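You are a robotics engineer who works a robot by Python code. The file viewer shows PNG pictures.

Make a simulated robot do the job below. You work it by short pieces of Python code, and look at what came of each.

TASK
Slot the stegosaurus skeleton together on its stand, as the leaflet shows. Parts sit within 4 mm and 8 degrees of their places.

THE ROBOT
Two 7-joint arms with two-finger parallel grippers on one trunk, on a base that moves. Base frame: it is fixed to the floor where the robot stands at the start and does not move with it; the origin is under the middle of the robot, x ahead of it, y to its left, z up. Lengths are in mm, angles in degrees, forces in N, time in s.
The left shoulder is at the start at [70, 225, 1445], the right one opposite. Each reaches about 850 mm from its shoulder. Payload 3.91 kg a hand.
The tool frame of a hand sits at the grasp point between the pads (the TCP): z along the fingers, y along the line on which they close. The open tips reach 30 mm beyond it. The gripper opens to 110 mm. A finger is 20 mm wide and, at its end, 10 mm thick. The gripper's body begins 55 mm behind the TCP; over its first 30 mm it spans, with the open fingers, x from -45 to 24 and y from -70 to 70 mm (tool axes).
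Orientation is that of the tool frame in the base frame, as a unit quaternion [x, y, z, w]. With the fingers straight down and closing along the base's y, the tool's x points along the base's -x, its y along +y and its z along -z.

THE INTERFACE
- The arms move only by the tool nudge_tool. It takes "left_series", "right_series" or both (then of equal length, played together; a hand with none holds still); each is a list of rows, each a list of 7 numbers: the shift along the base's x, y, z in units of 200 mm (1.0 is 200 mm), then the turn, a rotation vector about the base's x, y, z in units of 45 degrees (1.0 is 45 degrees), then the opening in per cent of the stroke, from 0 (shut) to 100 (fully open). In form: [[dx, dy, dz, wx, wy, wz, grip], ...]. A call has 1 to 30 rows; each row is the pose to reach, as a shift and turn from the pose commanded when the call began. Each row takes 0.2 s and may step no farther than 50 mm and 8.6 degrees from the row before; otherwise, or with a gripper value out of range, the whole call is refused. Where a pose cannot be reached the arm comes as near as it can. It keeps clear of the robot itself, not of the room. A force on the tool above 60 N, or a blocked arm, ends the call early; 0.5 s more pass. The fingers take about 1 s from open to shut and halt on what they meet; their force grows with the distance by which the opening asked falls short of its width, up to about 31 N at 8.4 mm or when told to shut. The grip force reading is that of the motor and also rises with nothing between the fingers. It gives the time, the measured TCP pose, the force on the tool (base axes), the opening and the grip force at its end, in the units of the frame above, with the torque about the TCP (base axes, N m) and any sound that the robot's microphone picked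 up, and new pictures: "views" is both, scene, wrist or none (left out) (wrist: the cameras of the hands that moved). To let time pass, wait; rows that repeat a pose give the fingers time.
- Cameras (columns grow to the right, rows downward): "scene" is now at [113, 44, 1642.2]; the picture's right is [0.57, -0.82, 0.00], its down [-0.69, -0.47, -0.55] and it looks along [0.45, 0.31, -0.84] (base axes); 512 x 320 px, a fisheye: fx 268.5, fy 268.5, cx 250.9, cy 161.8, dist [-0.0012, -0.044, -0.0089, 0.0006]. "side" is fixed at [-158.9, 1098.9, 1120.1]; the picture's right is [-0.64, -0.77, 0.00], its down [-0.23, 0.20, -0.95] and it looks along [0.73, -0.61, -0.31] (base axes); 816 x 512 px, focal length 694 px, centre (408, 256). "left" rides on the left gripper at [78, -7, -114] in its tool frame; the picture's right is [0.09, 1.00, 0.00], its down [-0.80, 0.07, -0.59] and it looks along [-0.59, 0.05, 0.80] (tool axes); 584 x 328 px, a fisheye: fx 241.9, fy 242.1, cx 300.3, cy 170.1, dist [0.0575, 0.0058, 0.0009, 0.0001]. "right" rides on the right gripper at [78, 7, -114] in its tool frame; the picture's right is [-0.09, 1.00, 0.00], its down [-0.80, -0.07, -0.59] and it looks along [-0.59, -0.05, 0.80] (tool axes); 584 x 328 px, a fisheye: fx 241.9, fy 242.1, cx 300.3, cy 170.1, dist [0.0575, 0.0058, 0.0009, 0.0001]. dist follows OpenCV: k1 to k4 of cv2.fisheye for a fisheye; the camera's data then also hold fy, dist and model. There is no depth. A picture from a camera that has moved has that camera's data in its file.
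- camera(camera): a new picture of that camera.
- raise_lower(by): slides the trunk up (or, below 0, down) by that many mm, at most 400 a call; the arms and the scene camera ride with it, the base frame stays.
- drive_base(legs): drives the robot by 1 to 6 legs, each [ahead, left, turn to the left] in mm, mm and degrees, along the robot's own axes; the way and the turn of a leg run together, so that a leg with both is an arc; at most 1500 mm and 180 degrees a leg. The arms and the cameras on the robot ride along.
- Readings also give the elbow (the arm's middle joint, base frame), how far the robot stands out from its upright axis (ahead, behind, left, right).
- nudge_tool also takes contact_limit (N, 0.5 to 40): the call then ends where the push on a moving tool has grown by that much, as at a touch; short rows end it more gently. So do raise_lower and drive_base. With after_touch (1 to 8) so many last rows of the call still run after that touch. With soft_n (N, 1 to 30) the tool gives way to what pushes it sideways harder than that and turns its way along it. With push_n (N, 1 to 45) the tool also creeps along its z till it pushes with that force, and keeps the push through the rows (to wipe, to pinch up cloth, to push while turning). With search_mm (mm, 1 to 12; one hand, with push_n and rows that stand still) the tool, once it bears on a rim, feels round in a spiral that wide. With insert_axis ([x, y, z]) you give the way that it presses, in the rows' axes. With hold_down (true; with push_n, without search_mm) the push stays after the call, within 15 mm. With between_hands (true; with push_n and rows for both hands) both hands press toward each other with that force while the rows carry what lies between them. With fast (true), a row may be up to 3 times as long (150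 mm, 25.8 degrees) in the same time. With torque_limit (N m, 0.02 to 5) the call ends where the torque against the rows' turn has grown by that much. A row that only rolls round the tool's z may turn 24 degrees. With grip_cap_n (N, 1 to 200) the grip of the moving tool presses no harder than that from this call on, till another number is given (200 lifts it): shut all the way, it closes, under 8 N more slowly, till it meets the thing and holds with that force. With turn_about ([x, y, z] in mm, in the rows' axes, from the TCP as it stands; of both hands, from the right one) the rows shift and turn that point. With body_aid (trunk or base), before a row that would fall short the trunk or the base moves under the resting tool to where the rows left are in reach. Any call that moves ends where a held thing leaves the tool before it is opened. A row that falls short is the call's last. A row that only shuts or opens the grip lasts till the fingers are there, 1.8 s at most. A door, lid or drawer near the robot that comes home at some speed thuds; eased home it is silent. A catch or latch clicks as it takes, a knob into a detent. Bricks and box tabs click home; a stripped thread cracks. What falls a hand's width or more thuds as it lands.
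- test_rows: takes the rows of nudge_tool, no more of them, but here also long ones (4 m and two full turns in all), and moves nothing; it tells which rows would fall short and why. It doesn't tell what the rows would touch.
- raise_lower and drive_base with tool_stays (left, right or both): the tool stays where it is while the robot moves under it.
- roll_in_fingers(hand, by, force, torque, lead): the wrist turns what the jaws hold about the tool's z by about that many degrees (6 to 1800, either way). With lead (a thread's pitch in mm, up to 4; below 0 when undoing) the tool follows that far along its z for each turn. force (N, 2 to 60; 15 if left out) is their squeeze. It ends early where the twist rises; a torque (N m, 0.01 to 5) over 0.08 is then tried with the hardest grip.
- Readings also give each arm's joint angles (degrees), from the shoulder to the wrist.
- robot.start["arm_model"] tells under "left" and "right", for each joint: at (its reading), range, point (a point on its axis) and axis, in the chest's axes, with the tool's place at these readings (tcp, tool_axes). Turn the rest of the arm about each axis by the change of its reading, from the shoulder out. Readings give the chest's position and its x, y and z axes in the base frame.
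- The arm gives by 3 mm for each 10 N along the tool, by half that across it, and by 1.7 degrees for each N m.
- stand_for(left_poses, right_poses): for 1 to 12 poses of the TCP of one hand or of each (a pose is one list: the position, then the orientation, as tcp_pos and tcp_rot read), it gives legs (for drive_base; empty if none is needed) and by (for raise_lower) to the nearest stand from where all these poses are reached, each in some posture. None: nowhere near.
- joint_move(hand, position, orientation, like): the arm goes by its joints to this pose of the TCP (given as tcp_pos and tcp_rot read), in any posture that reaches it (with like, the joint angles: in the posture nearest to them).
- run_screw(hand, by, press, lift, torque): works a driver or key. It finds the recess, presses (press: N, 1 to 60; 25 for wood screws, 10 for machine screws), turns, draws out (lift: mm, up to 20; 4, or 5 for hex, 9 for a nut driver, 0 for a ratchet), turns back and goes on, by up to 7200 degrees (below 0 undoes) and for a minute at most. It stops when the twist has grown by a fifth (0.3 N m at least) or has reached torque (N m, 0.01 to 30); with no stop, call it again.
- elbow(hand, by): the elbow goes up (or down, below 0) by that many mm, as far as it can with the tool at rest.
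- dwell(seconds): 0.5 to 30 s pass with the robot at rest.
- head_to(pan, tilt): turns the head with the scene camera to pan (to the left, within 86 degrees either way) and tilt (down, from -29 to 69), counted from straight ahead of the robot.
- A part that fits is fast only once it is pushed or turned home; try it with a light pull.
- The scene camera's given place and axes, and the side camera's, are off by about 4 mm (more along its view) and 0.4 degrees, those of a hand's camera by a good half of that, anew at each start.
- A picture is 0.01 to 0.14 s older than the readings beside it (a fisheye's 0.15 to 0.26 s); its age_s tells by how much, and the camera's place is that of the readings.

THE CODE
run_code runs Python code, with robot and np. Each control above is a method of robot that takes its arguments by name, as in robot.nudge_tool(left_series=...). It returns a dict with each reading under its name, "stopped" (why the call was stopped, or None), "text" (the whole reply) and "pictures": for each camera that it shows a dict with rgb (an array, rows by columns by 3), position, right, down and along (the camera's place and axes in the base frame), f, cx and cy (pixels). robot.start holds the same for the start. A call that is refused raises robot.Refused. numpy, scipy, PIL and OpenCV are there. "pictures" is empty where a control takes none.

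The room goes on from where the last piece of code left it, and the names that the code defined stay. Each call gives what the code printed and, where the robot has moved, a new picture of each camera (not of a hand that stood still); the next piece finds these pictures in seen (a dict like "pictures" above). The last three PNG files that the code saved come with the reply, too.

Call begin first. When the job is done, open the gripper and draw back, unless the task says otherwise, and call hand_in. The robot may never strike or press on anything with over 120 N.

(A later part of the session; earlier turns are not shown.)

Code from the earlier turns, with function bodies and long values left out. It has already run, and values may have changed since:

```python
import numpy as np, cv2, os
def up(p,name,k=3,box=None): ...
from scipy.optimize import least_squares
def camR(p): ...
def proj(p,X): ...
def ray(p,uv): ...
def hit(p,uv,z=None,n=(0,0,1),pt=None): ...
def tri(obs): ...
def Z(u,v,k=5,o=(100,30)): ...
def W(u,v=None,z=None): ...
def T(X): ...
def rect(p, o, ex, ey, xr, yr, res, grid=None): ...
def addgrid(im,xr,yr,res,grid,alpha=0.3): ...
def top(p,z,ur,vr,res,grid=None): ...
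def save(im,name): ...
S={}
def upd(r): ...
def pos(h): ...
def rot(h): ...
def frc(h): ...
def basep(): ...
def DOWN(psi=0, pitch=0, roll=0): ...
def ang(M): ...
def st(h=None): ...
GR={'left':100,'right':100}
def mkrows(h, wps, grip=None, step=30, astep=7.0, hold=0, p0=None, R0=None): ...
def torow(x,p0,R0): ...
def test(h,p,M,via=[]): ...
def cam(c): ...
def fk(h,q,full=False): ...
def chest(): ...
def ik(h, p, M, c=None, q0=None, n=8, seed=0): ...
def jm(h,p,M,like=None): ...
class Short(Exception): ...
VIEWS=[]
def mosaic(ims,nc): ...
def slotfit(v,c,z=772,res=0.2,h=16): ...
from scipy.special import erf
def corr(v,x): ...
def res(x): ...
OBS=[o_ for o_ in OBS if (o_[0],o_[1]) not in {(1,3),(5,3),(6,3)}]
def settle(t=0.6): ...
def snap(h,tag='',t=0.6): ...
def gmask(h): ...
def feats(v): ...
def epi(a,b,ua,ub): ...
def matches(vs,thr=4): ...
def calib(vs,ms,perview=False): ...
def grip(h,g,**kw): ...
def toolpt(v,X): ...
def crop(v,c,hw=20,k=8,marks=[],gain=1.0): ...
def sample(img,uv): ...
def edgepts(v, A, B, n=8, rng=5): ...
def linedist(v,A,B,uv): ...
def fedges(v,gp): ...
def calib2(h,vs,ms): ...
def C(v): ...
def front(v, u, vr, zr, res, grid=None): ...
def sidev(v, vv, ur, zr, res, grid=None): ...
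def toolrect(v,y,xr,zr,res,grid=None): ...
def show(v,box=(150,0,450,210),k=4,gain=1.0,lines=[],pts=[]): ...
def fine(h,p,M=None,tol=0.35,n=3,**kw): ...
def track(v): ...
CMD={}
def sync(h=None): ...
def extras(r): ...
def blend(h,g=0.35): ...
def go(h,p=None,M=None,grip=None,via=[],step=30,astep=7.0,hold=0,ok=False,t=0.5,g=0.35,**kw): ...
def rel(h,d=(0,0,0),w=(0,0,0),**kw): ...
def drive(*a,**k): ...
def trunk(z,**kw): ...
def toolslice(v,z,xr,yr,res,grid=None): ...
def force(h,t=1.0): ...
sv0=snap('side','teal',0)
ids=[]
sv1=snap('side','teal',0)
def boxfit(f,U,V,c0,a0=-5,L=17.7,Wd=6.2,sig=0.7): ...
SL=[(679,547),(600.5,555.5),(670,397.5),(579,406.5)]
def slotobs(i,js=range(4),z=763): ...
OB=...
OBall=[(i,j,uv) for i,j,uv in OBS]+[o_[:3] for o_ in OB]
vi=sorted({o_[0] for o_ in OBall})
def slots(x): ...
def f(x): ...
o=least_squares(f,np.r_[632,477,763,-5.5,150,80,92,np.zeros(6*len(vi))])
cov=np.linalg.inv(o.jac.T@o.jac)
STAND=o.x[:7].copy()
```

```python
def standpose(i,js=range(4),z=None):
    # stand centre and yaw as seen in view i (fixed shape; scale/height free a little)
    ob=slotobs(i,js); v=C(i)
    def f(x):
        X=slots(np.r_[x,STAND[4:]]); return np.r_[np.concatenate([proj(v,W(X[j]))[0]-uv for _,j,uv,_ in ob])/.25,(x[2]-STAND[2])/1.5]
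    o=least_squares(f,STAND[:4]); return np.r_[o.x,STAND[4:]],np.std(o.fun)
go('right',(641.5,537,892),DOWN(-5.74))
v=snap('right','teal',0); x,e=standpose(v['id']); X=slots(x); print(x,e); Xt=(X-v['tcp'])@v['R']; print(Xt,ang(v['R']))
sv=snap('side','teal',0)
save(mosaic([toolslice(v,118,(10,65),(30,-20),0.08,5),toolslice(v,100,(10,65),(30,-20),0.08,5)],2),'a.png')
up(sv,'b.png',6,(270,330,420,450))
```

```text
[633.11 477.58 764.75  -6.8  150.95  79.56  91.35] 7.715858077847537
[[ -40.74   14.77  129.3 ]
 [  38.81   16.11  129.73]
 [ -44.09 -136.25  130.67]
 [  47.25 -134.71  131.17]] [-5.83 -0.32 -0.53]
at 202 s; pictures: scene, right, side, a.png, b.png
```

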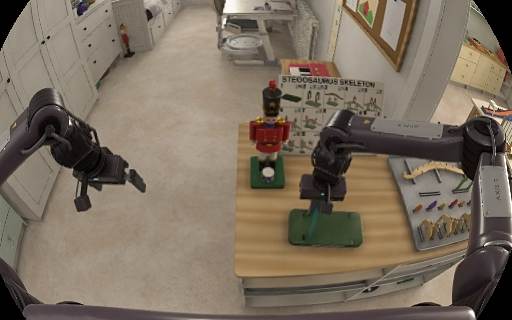

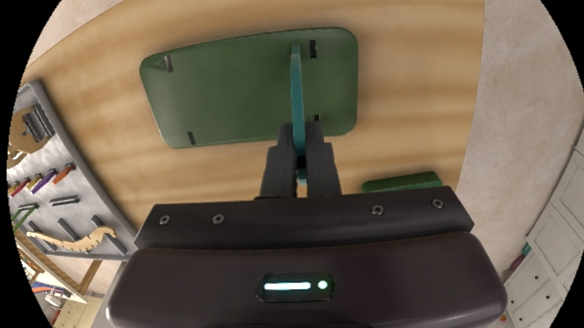

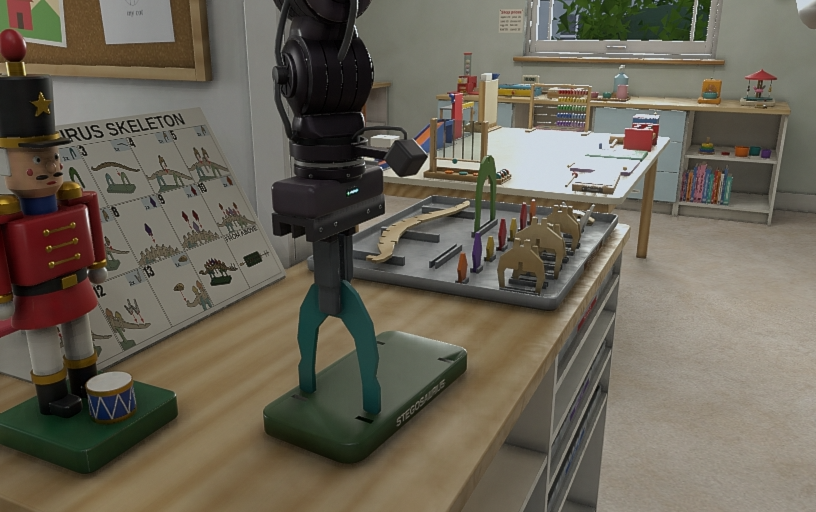

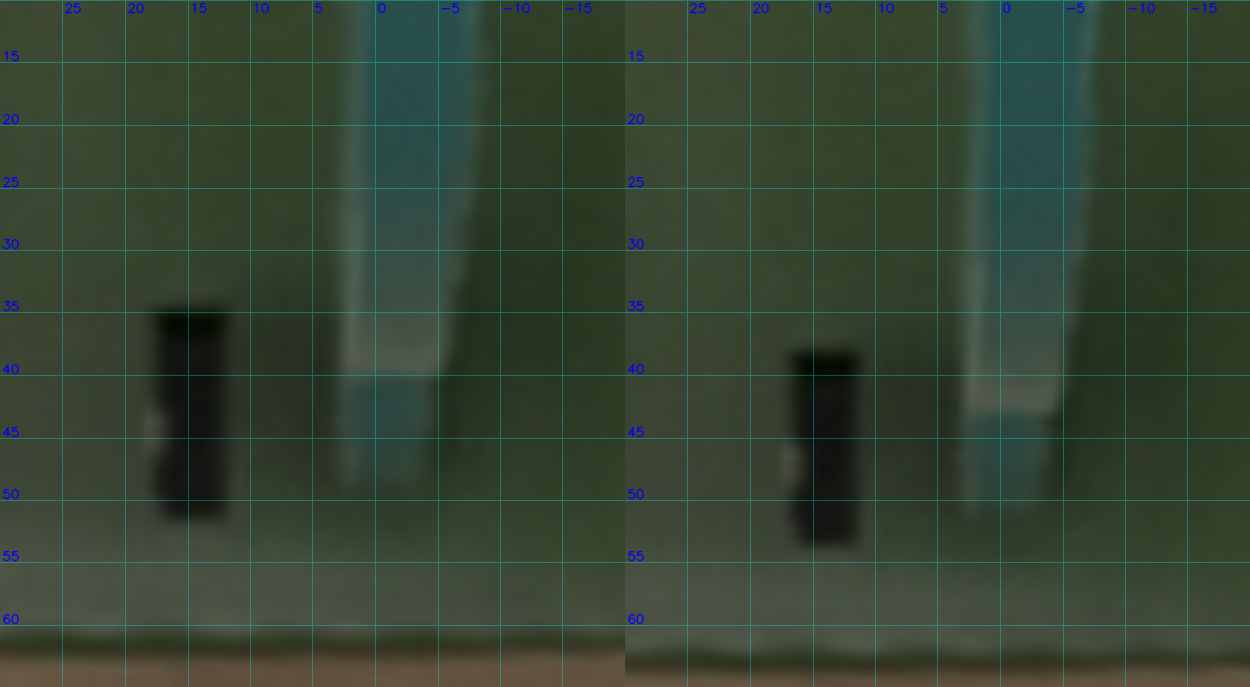

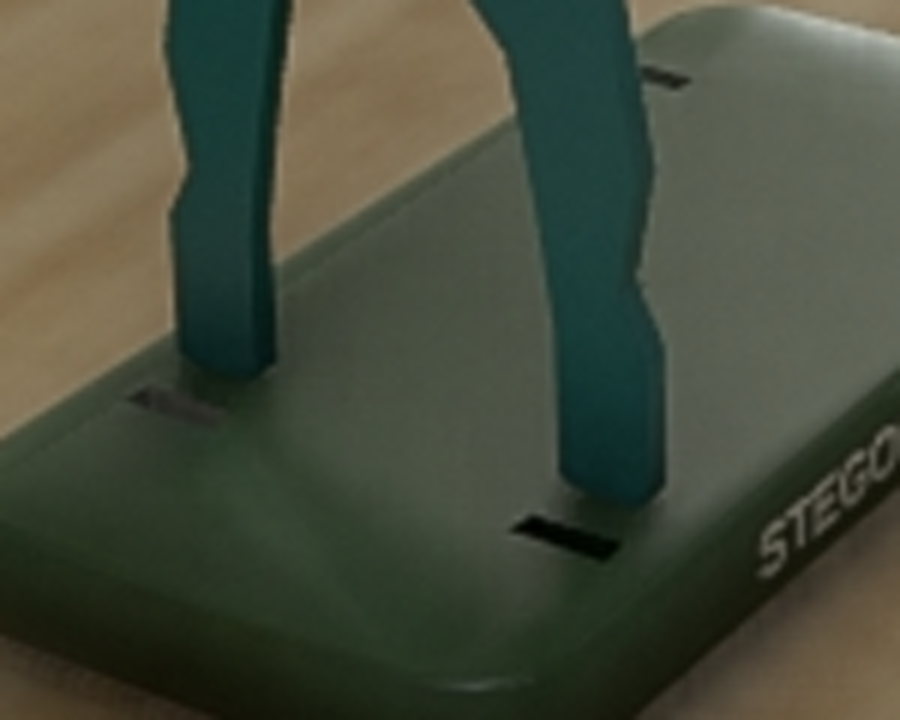

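```python
x,e=standpose(v['id'],(1,2,3)); X=slots(x); print(x,e); print((X-v['tcp'])@v['R'],ang(v['R']))
def relt(h,d,**kw): return rel(h,CMD[h][1]@np.array(d,float),**kw)
relt('right',(1.2,15.6,3))
v=snap('right','teal',0); x,e=standpose(v['id'],(2,3)); X=slots(x); print(x,e); print((X-v['tcp'])@v['R'],v['tcp'],ang(v['R']))
sv=snap('side','teal',0)
save(toolslice(v,122,(20,65),(20,-20),0.06,5),'a.png')
up(sv,'b.png',8,(280,360,400,440))
```

```text
[631.92 477.65 762.07  -5.68 150.95  79.56  91.35] 0.5962692936398796
[[ -38.1    15.53  131.99]
 [  41.46   15.32  132.43]
 [ -44.39 -135.4   133.34]
 [  46.95 -135.64  133.85]] [-5.83 -0.32 -0.53]
[633.34 478.21 761.29  -5.97 150.95  79.56  91.35] 0.8600632284135693
[[ -39.5     5.55  132.34]
 [  40.06    5.58  132.5 ]
 [ -45.34 -145.36  135.95]
 [  46.01 -145.32  136.13]] [641.47 550.85 893.8 ] [-5.94 -0.11 -1.37]
at 203 s; pictures: scene, right, side, a.png, b.png
```

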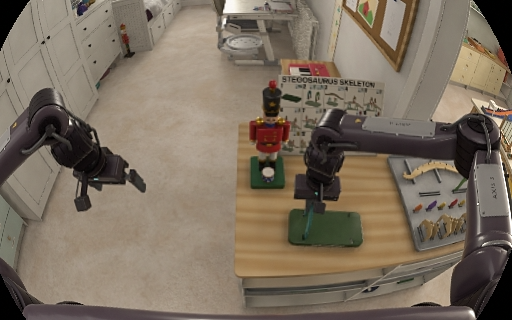

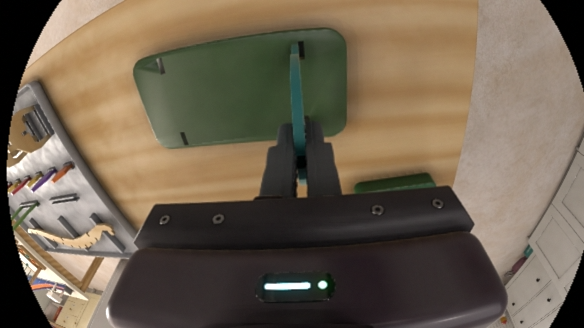

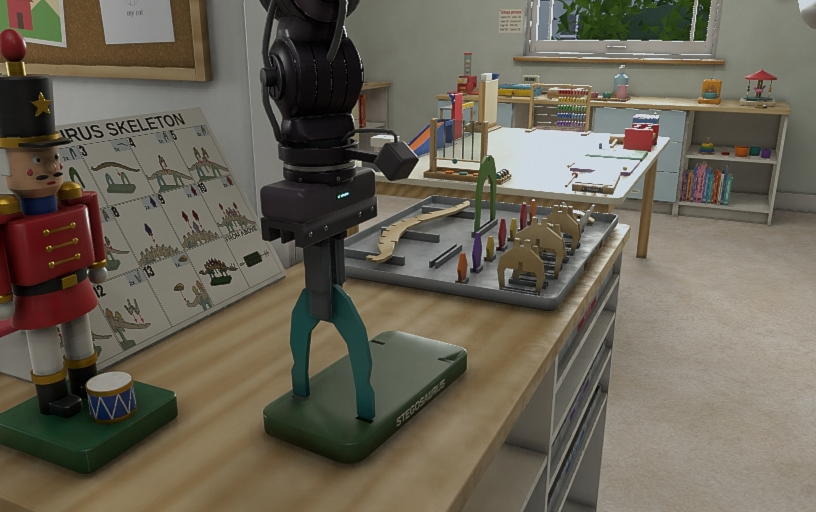

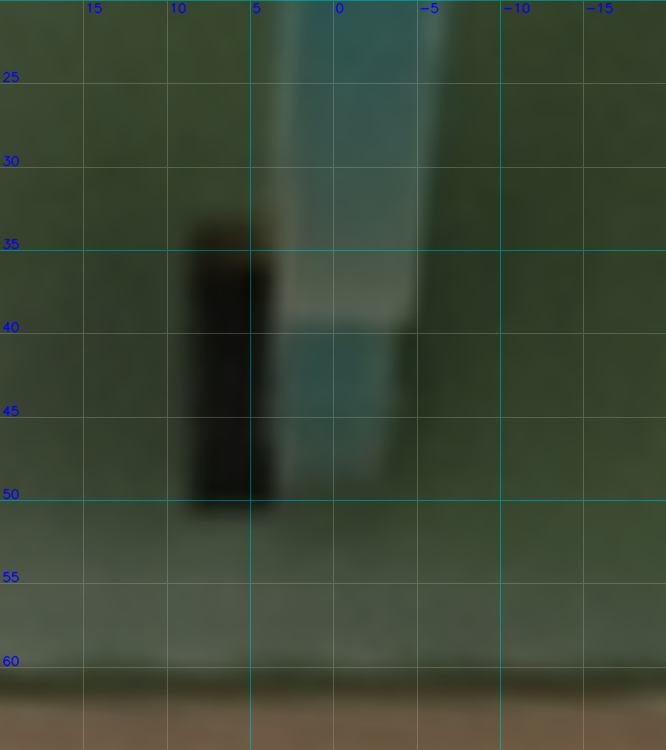

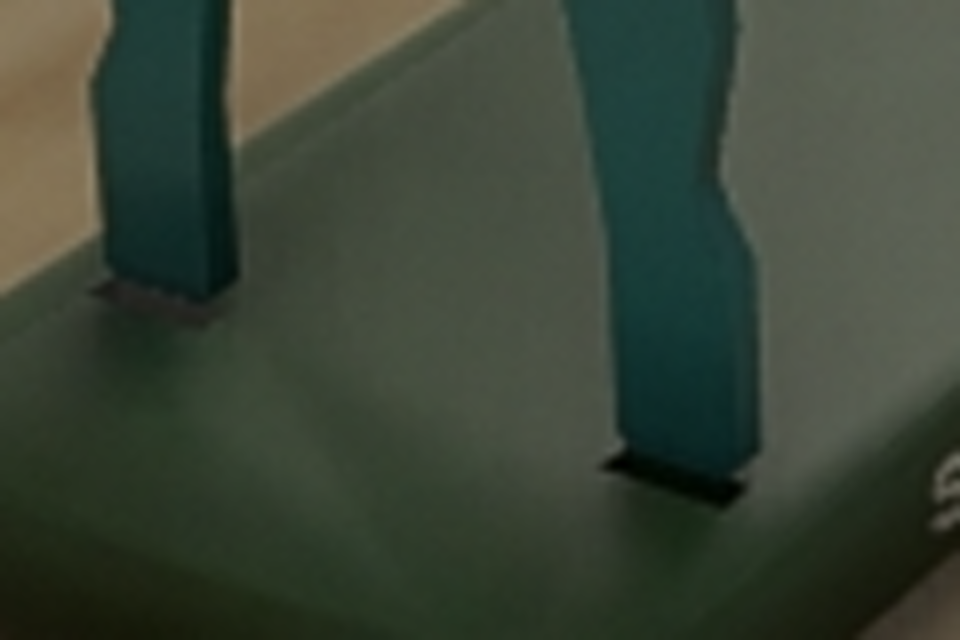

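```python
print(force('right'),CMD['right'][0],ang(CMD['right'][1]))
for k in range(3):
    rel('right',(0,0,2.5),g=0); print(force('right'),pos('right'),ang(rot('right')))
v=snap('right','teal',0); x,e=standpose(v['id'],(2,3)); X=slots(x); print(x,e); print((X-v['tcp'])@v['R'],v['tcp'],ang(v['R']))
sv=snap('side','teal',0)
save(toolslice(v,130,(20,65),(20,-20),0.06,5),'a.png')
up(sv,'b.png',8,(280,360,400,440))
```

```text
(array([-0.71, -4.18, 14.09]), array([-0.58,  0.2 ,  0.  ])) [641.47 550.85 893.8 ] [-5.94 -0.11 -1.37]
(array([ 0.64, -2.31,  6.48]), array([-0.27,  0.13,  0.05])) [641.63 554.3  894.5 ] [-5.7  -0.23 -0.66]
(array([-0.05, -0.93,  0.84]), array([-0.06, -0.05, -0.03])) [641.18 552.85 892.9 ] [-5.81 -0.15 -0.21]
(array([-0.1 ,  0.05,  0.18]), array([-0.01, -0.  ,  0.01])) [640.32 553.36 895.9 ] [-5.81 -0.24 -0.08]
[632.52 478.07 762.09  -6.17 150.95  79.56  91.35] 0.5721598343983268
[[ -40.69   -0.29  133.63]
 [  38.87    0.2   133.97]
 [ -45.65 -151.27  133.81]
 [  45.69 -150.71  134.2 ]] [640.32 553.36 895.9 ] [-5.81 -0.24 -0.08]
at 210 s; pictures: scene, side, a.png, b.png
```

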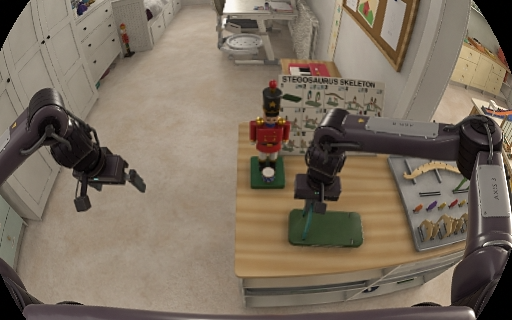

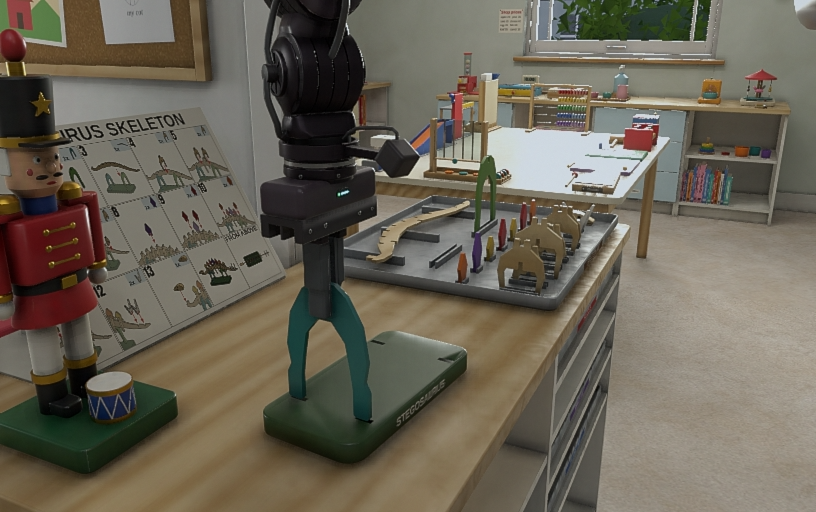

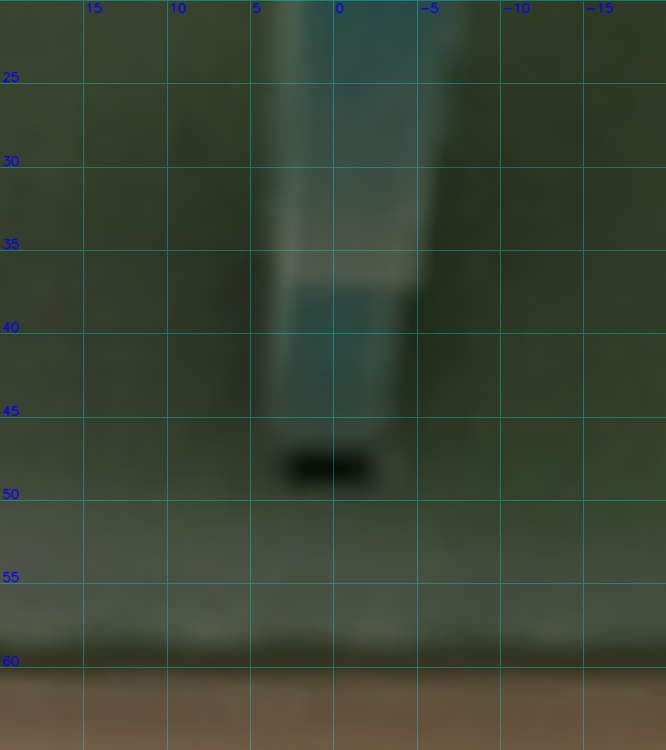

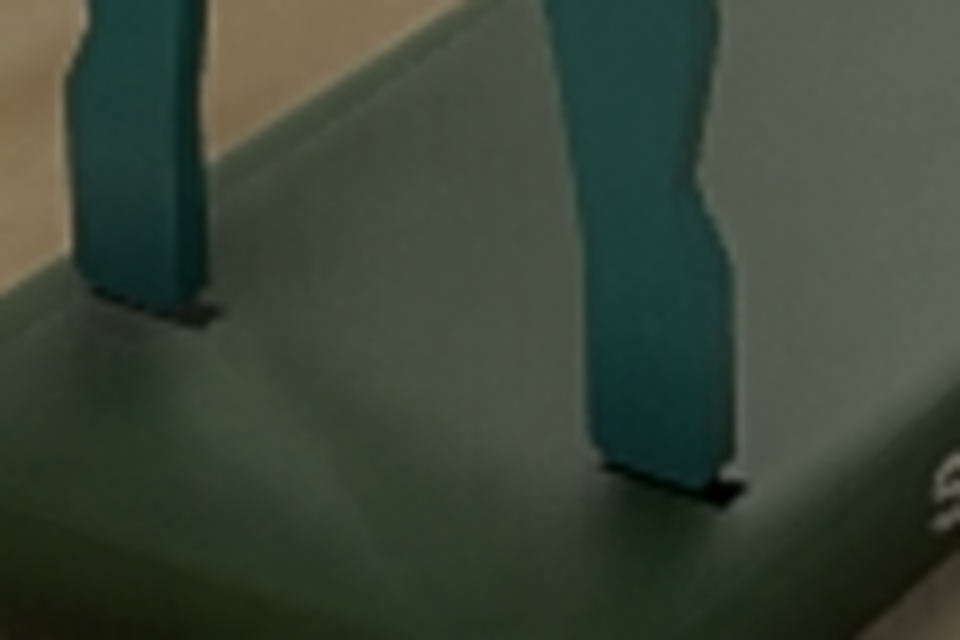

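```python
relt('right',(1.6,-0.3,0),g=0)
sv=snap('side','teal',0); up(sv,'a.png',8,(280,360,400,440))
r=rel('right',(0,0,-10),step=1.5,contact_limit=4,ok=True,g=0); print(r['why'],force('right'),pos('right'),ang(rot('right')))
sv=snap('side','teal',0); up(sv,'b.png',8,(280,360,400,440))
```

```text
> ["stopped in row 4 (right hand): the force on the tool changed by as much as was asked; the commanded pose now lies on the row's line, as far along as the tool got"]
stopped in row 4 (right hand): the force on the tool changed by as much as was asked; the commanded pose now lies on the row's line, as far along as the tool got (array([ 0.19,  0.21, -0.1 ]), array([-0.  , -0.01,  0.  ])) [639.85 553.79 893.4 ] [-5.81 -0.24 -0.08]
at 215 s; pictures: scene, side, a.png, b.png
```

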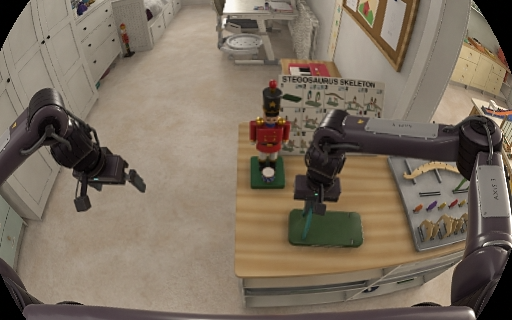

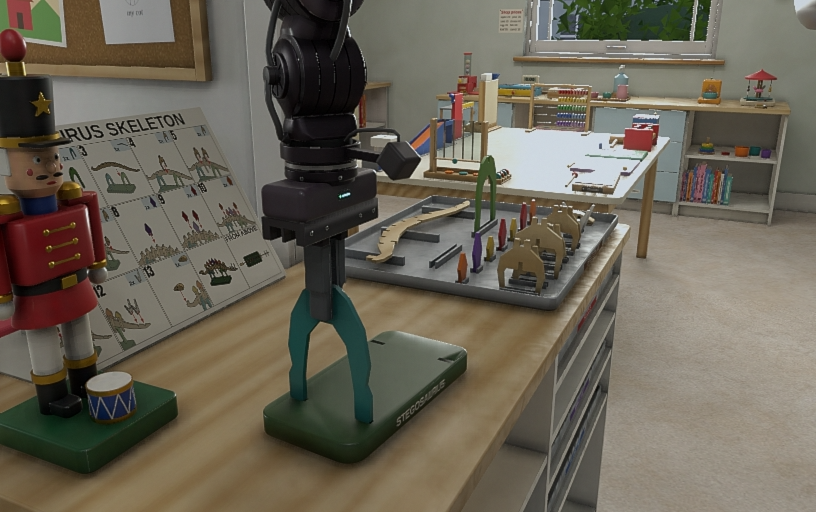

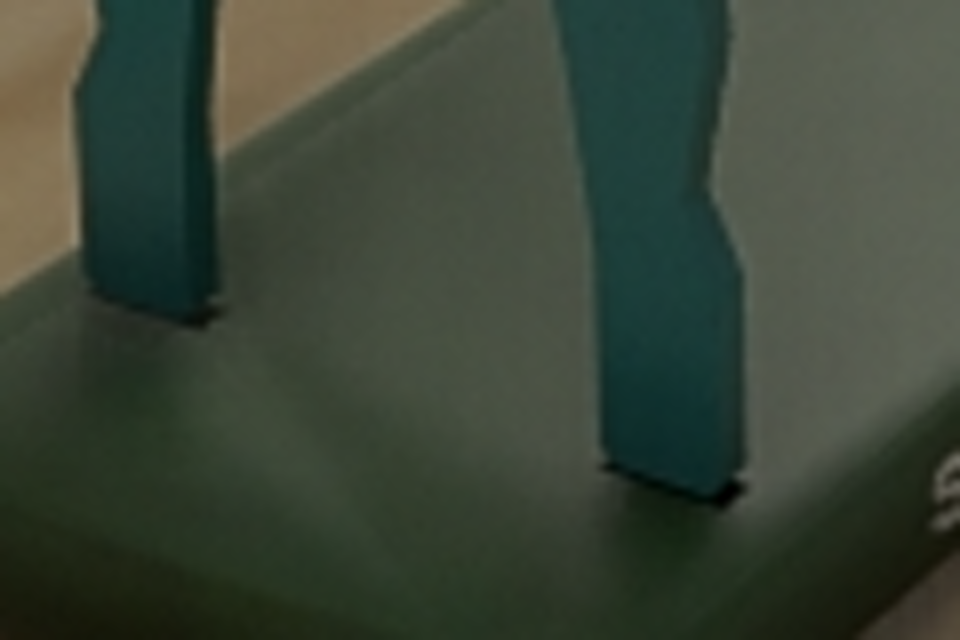

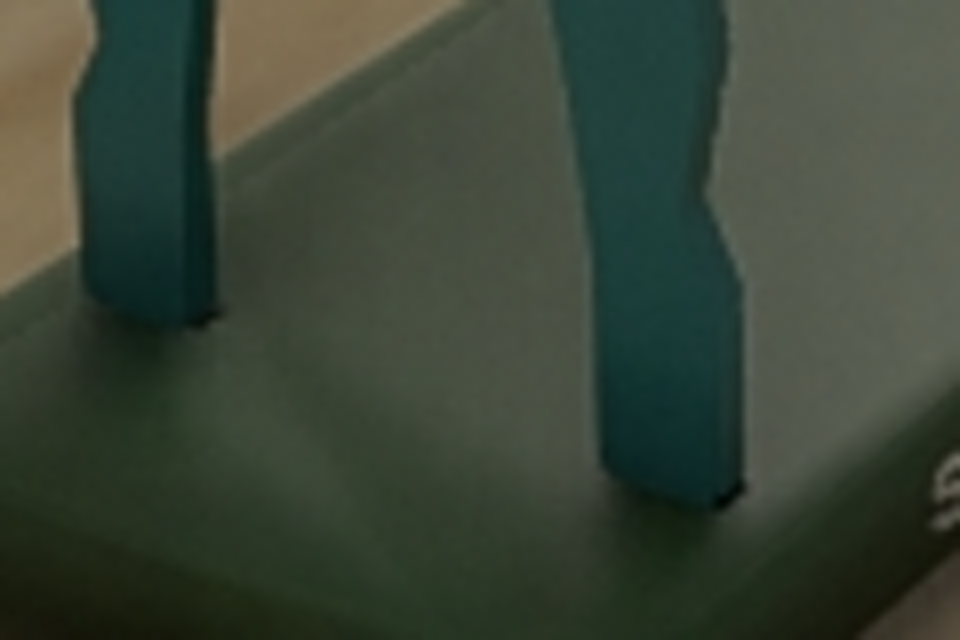

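```python
def search(h,mm=3,push=12,axis=(0,0,-1)):
    r=upd(robot.nudge_tool(**{h+'_series':[[0,0,0,0,0,0,GR[h]]]*2},push_n=push,search_mm=mm,insert_axis=list(W(axis)))); print(extras(r),r['stopped'])
    settle(); sync(h); print(force(h),pos(h),ang(rot(h))); return r
r=search('right',3,12)
sv=snap('side','teal',0); up(sv,'b.png',8,(280,360,400,440))
```

```text
['the right tool went since the first touch: [1.3, -1.5, -16.0]', 'stopped in row 2 (right hand): it sank and bears again, or is held from two sides; the commanded pose is now the measured one'] stopped in row 2 (right hand): it sank and bears again, or is held from two sides; the commanded pose is now the measured one
(array([-0.02,  0.21, -0.05]), array([0.03, 0.02, 0.  ])) [640.83 551.14 877.2 ] [-5.95  0.34 -0.06]
at 224 s; pictures: scene, right, side, b.png
```

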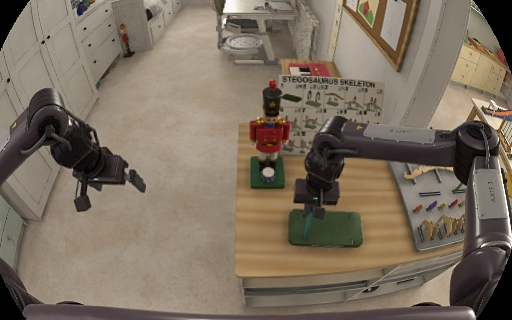

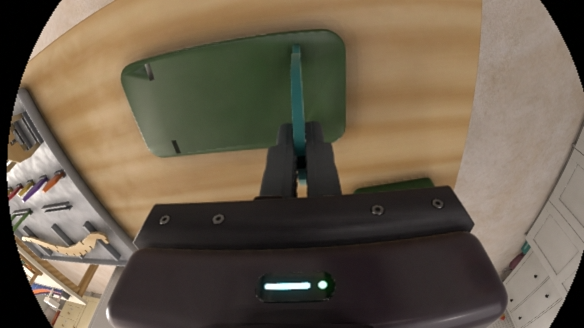

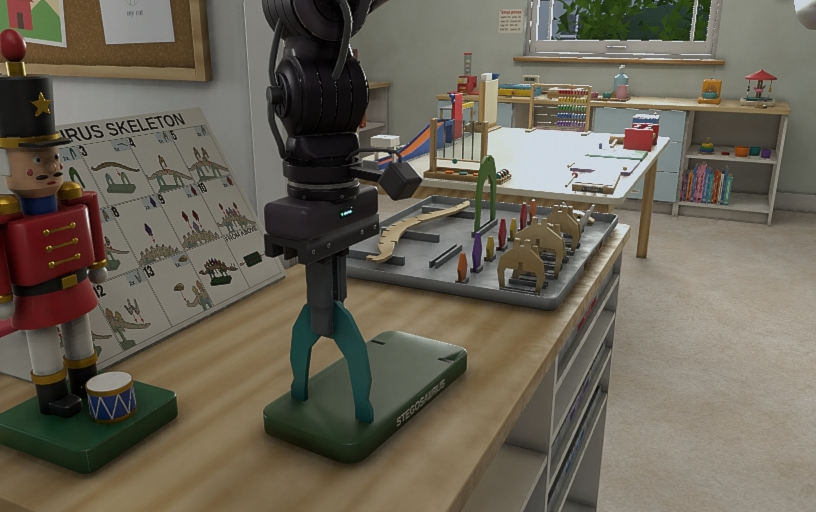

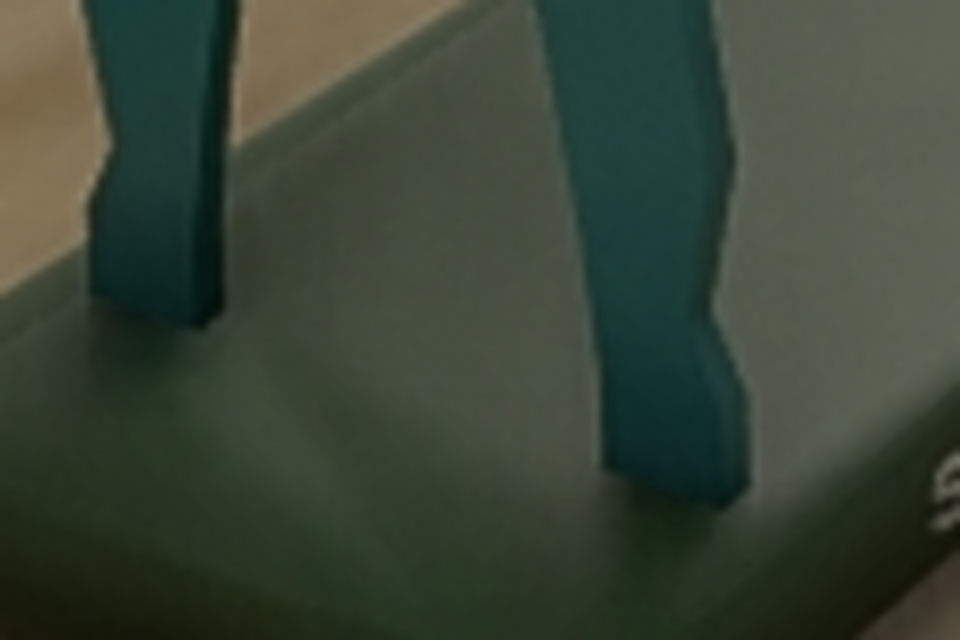

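```python
def press(h,F=18,d=10):
    z0=pos(h)[2]
    r=rel(h,(0,0,-d),step=1.0,contact_limit=F,ok=True,g=0); print('press: dz',round(pos(h)[2]-z0,1),'F at end',T(r[h+'_ft_force']),'z',pos(h)[2],'stopped',bool(r['why']))
press('right',20); print(force('right'))
sv=snap('side','teal',0); up(sv,'b.png',8,(280,360,400,440))
v=snap('right','teal',0)
grip('right',25)
v2=snap('right','teal',0)
rel('right',(0,0,60),step=15)
v3=snap('right','teal',0)
save(mosaic([show(v,(250,0,350,210),4,1.4) for v in(v,v2,v3)],3),'a.png')
```

```text
> ["stopped in row 10 (right hand): the force on the tool changed by as much as was asked; the commanded pose now lies on the row's line, as far along as the tool got"]
press: dz 1.8 F at end [-0.31 -0.19  0.9 ] z 879.0 stopped True
(array([-0.56,  0.07,  1.82]), array([-0.02, -0.01,  0.01]))
at 231 s; pictures: scene, right, side, b.png, a.png
```

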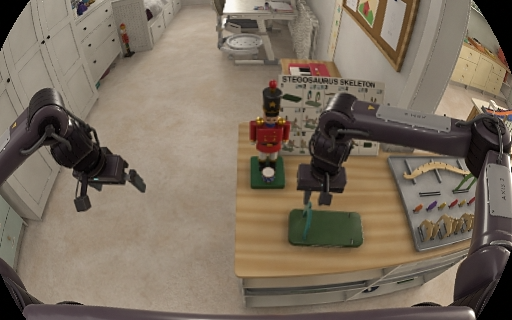

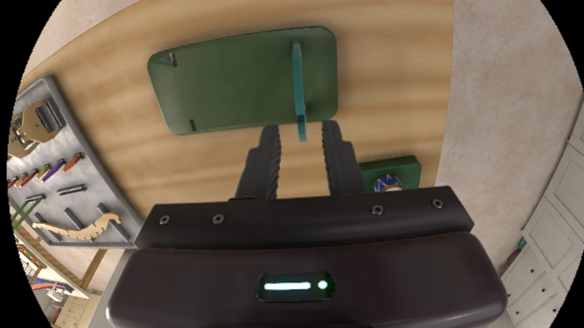

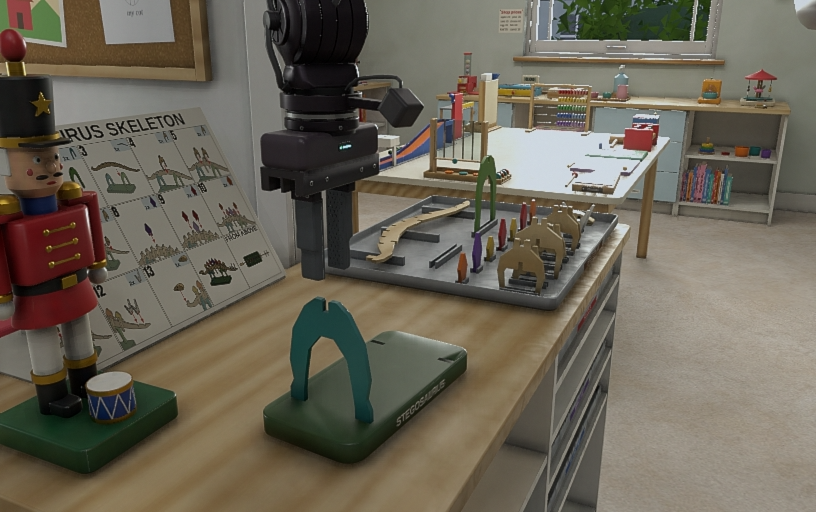

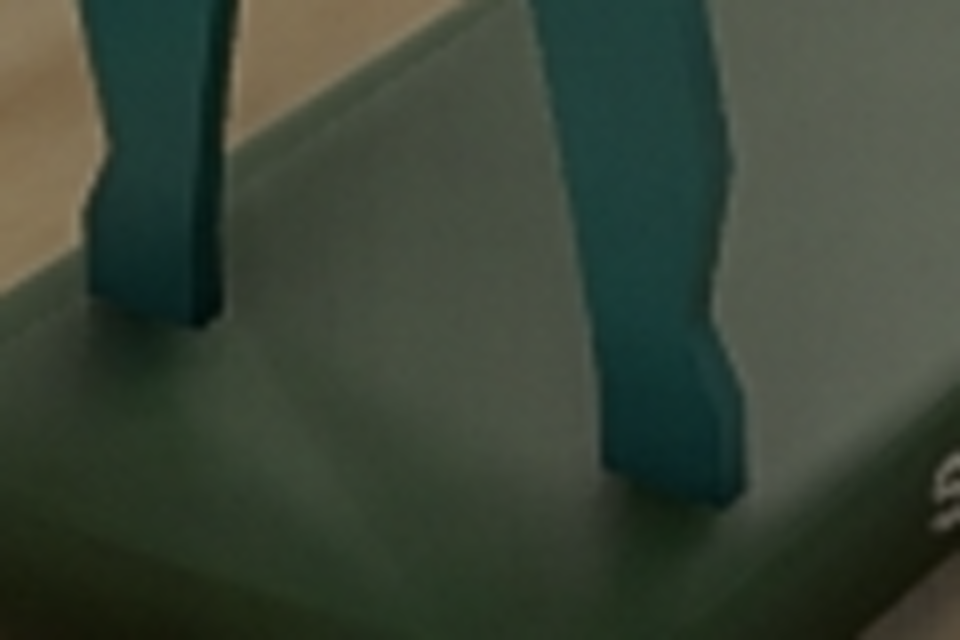

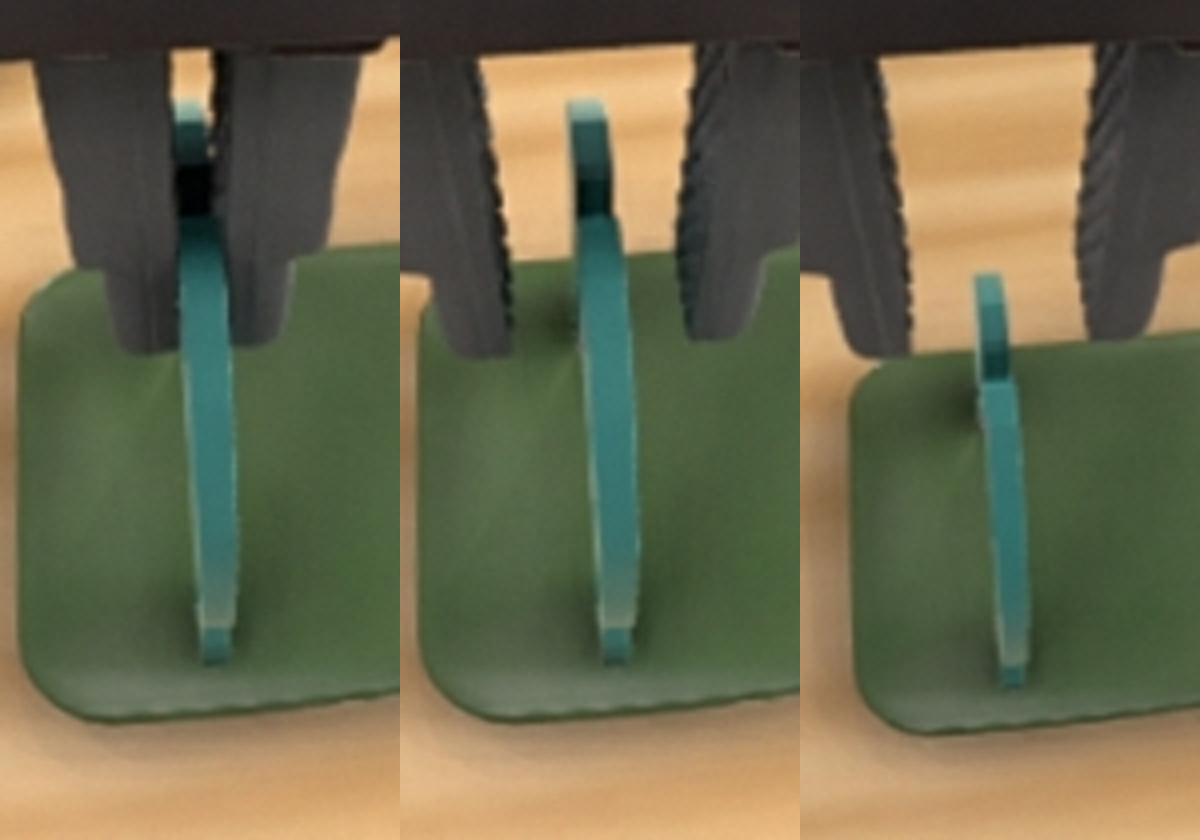

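```python
sel=[v for v in VIEWS if v['hand']=='right' and v['id']>=50 and v['grip']<7]
print([(v['id'],v['tcp'].round().tolist(),v['grip']) for v in sel])
save(mosaic([show(v,(280,110,320,205),5,1.5) for v in sel],12),'a.png')
```

```text
[(51, [743.0, 2.0, 866.0], 5.9), (52, [743.0, 3.0, 902.0], 5.9), (54, [639.0, 449.0, 913.0], 5.9), (55, [656.0, 601.0, 916.0], 5.9), (56, [625.0, 500.0, 961.0], 5.9), (57, [640.0, 514.0, 904.0], 5.9), (59, [640.0, 538.0, 894.0], 5.9), (61, [641.0, 551.0, 894.0], 5.9), (63, [640.0, 553.0, 896.0], 5.9), (69, [641.0, 553.0, 879.0], 5.9)]
at 231 s; pictures: none, as the robot has not moved
```

View /workdir/runs/start0/a.png

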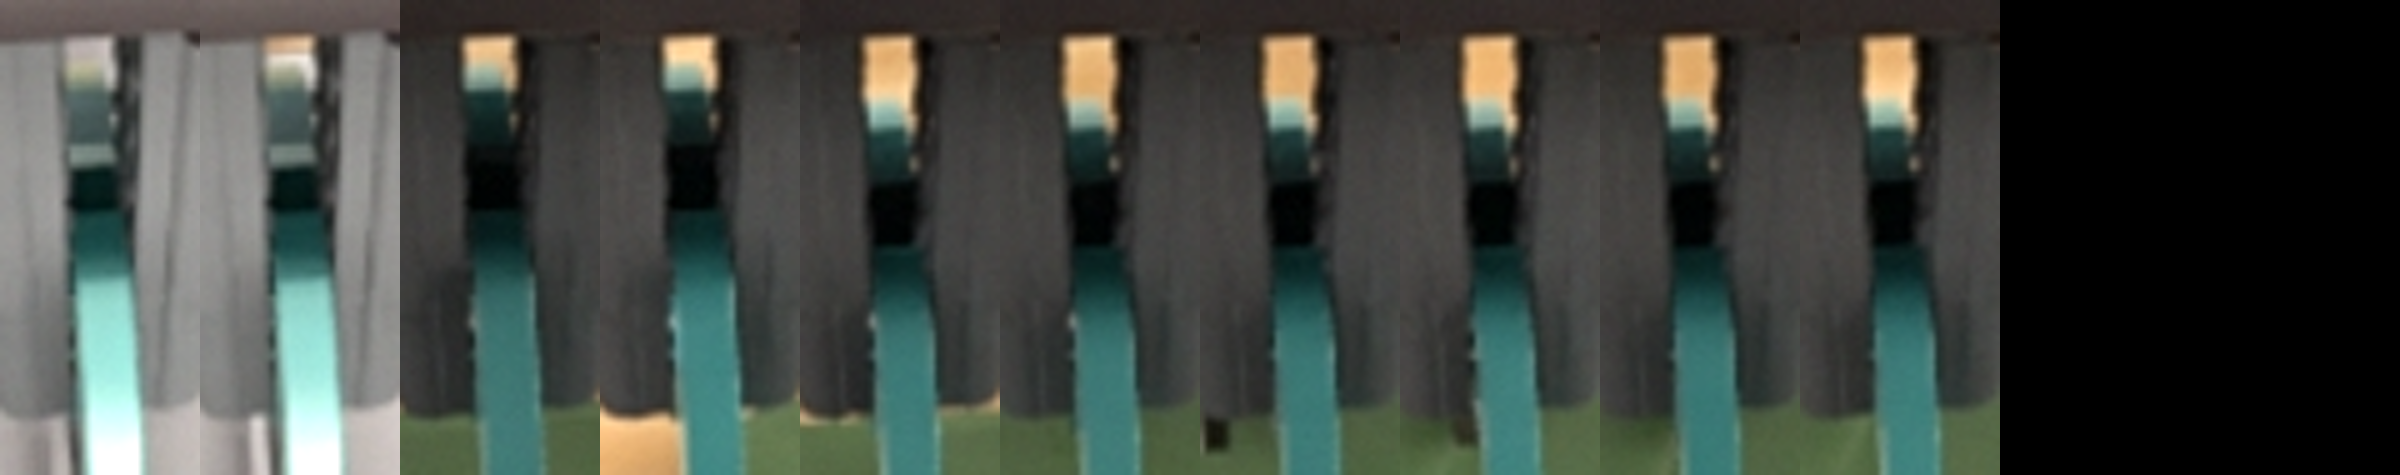

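```python
go('right',(630,520,1030),DOWN(0),grip=40)
drive(160,80)
go('right',(742.3,-194.5,945),DOWN(90),via=[((700,-190,1000),DOWN(90))]); st('right')
v=snap('right','green',0); print(v['id'],v['tcp'])
zt=v['tcp'][2]-891
save(mosaic([toolslice(v,zt,(-20,20),(25,-25),0.1,5),toolslice(v,v['tcp'][2]-760,(30,70),(25,-25),0.1,5)],2),'a.png')
```

```text
right pos [ 741.07 -193.91  943.1 ] ang [90.05  0.23  0.28] F [ 0.51 -0.57 -0.3 ] grip 43.6 0.2 q [98.7, 30.9, -125.8, 69.7, -62.5, 17.6, 40.4] elb [ 490.1  -298.51 1329.  ]
base [159.43  67.12  -0.3 ] chest z 1298.4 stopped None
72 [ 741.07 -193.91  943.1 ]
at 242 s; pictures: scene, right, left, side, a.png
```

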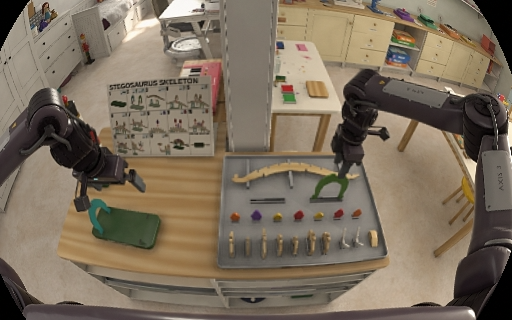

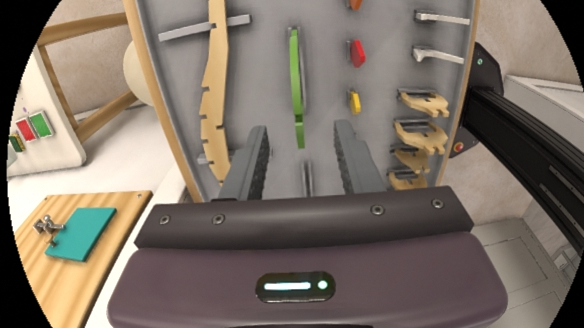

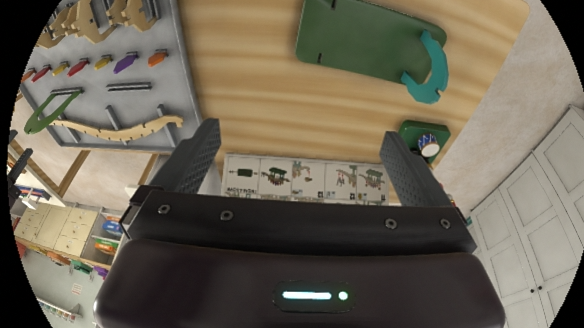

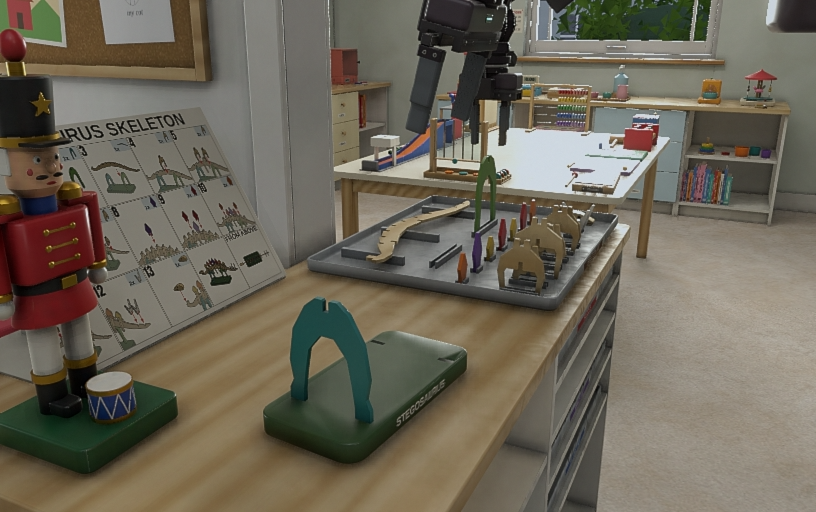

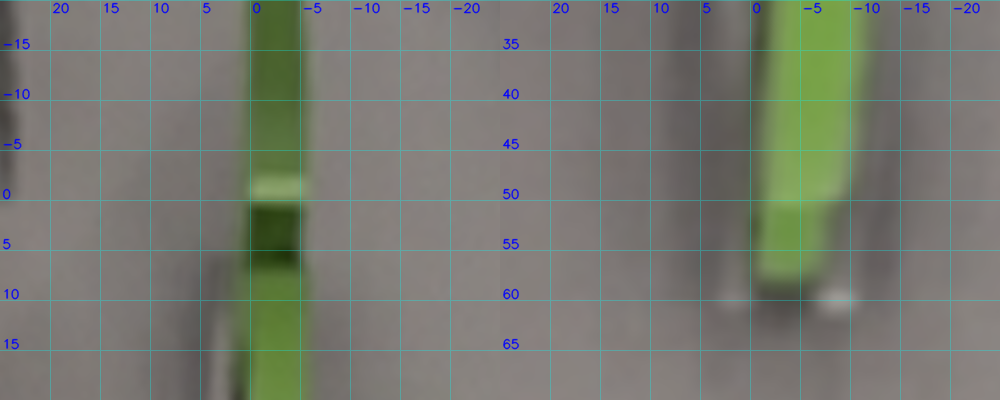

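```python
relt('right',(2.2,-2.6,0))
p=CMD['right'][0].copy(); p[2]=883
go('right',p,DOWN(90),contact_limit=4)
v=snap('right','green',0); print(v['id'],v['tcp'],ang(v['R']))
zt=v['tcp'][2]-891
save(mosaic([toolslice(v,zt,(-20,20),(25,-25),0.1,5),toolslice(v,v['tcp'][2]-760,(30,70),(25,-25),0.1,5)],2),'a.png')
```

```text
73 [ 743.05 -196.8   881.8 ] [90.05  0.12 -0.19]
at 246 s; pictures: scene, right, side, a.png
```

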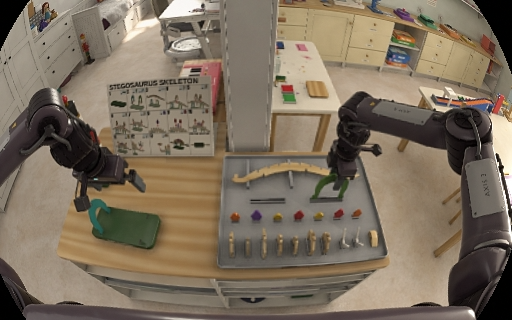

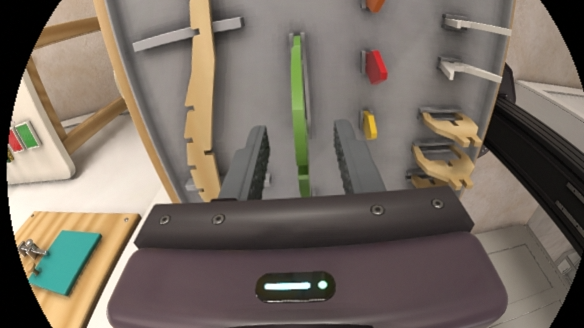

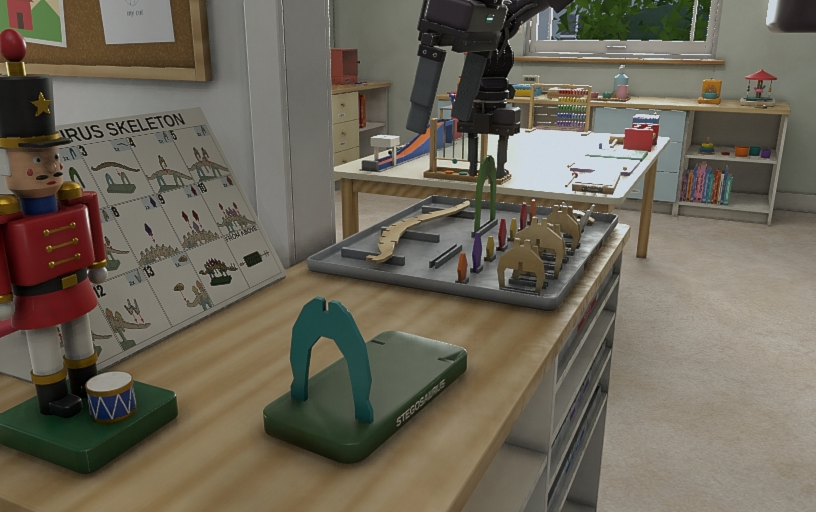

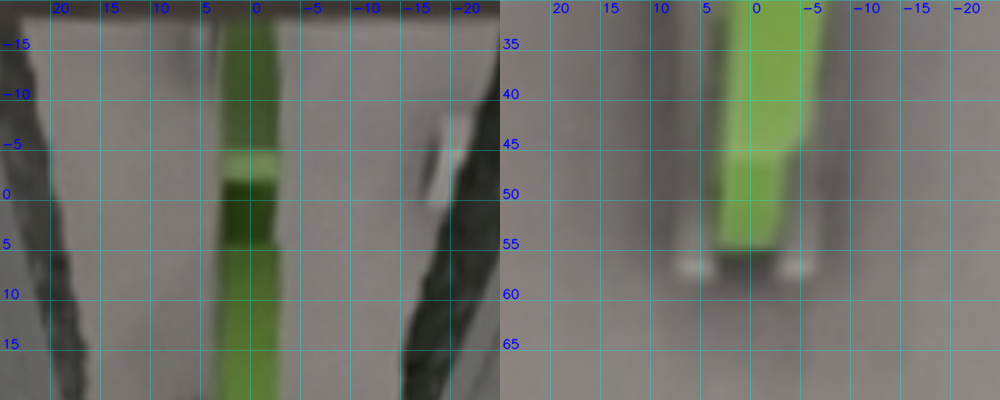

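```python
def pick(h,lift=36):
    grip(h,14); grip(h,0); print('grip',S[h+'_grip_width'],S[h+'_grip_force'],force(h,.6)[0])
    rel(h,(0,0,8),step=2.5,t=0); rel(h,(0,0,lift-8),step=8); print(force(h,.6)[0])
    return snap(h,'held',0)
vh=pick('right')
go('right',(742,-196,1030),DOWN(90),step=20)
go('right',(630,-150,1030),DOWN(-5.74),step=20)
drive(160,610)
go('right',(626.5,417,925),DOWN(-5.74),via=[((626.5,417,1000),DOWN(-5.74))],step=20); st('right')
v=snap('right','green',0); print(v['id']); x,e=standpose(v['id'],(3,)) if False else (None,None)
sv=snap('side','green',0)
save(mosaic([show(u,(280,110,320,205),5,1.5) for u in (vh,v)]+[toolslice(v,v['tcp'][2]-763.7,(20,70),(20,-30),0.1,5)],3),'a.png')
up(sv,'b.png',8,(350,300,480,400))
```

```text
grip 5.5 31.1 [-0.58 -0.04 -0.02]
[-0.01  0.12 -0.61]
right pos [627.5  416.61 925.3 ] ang [-5.95  0.34 -0.06] F [ 0.5  -0.34 -0.7 ] grip 5.5 31.0 q [97.4, 40.3, -120.3, 100.3, -63.8, 0.7, 154.4] elb [ 467.01  211.5  1316.2 ]
base [160.61 617.7   -0.1 ] chest z 1294.5 stopped None
75
at 265 s; pictures: scene, right, left, side, a.png, b.png
```

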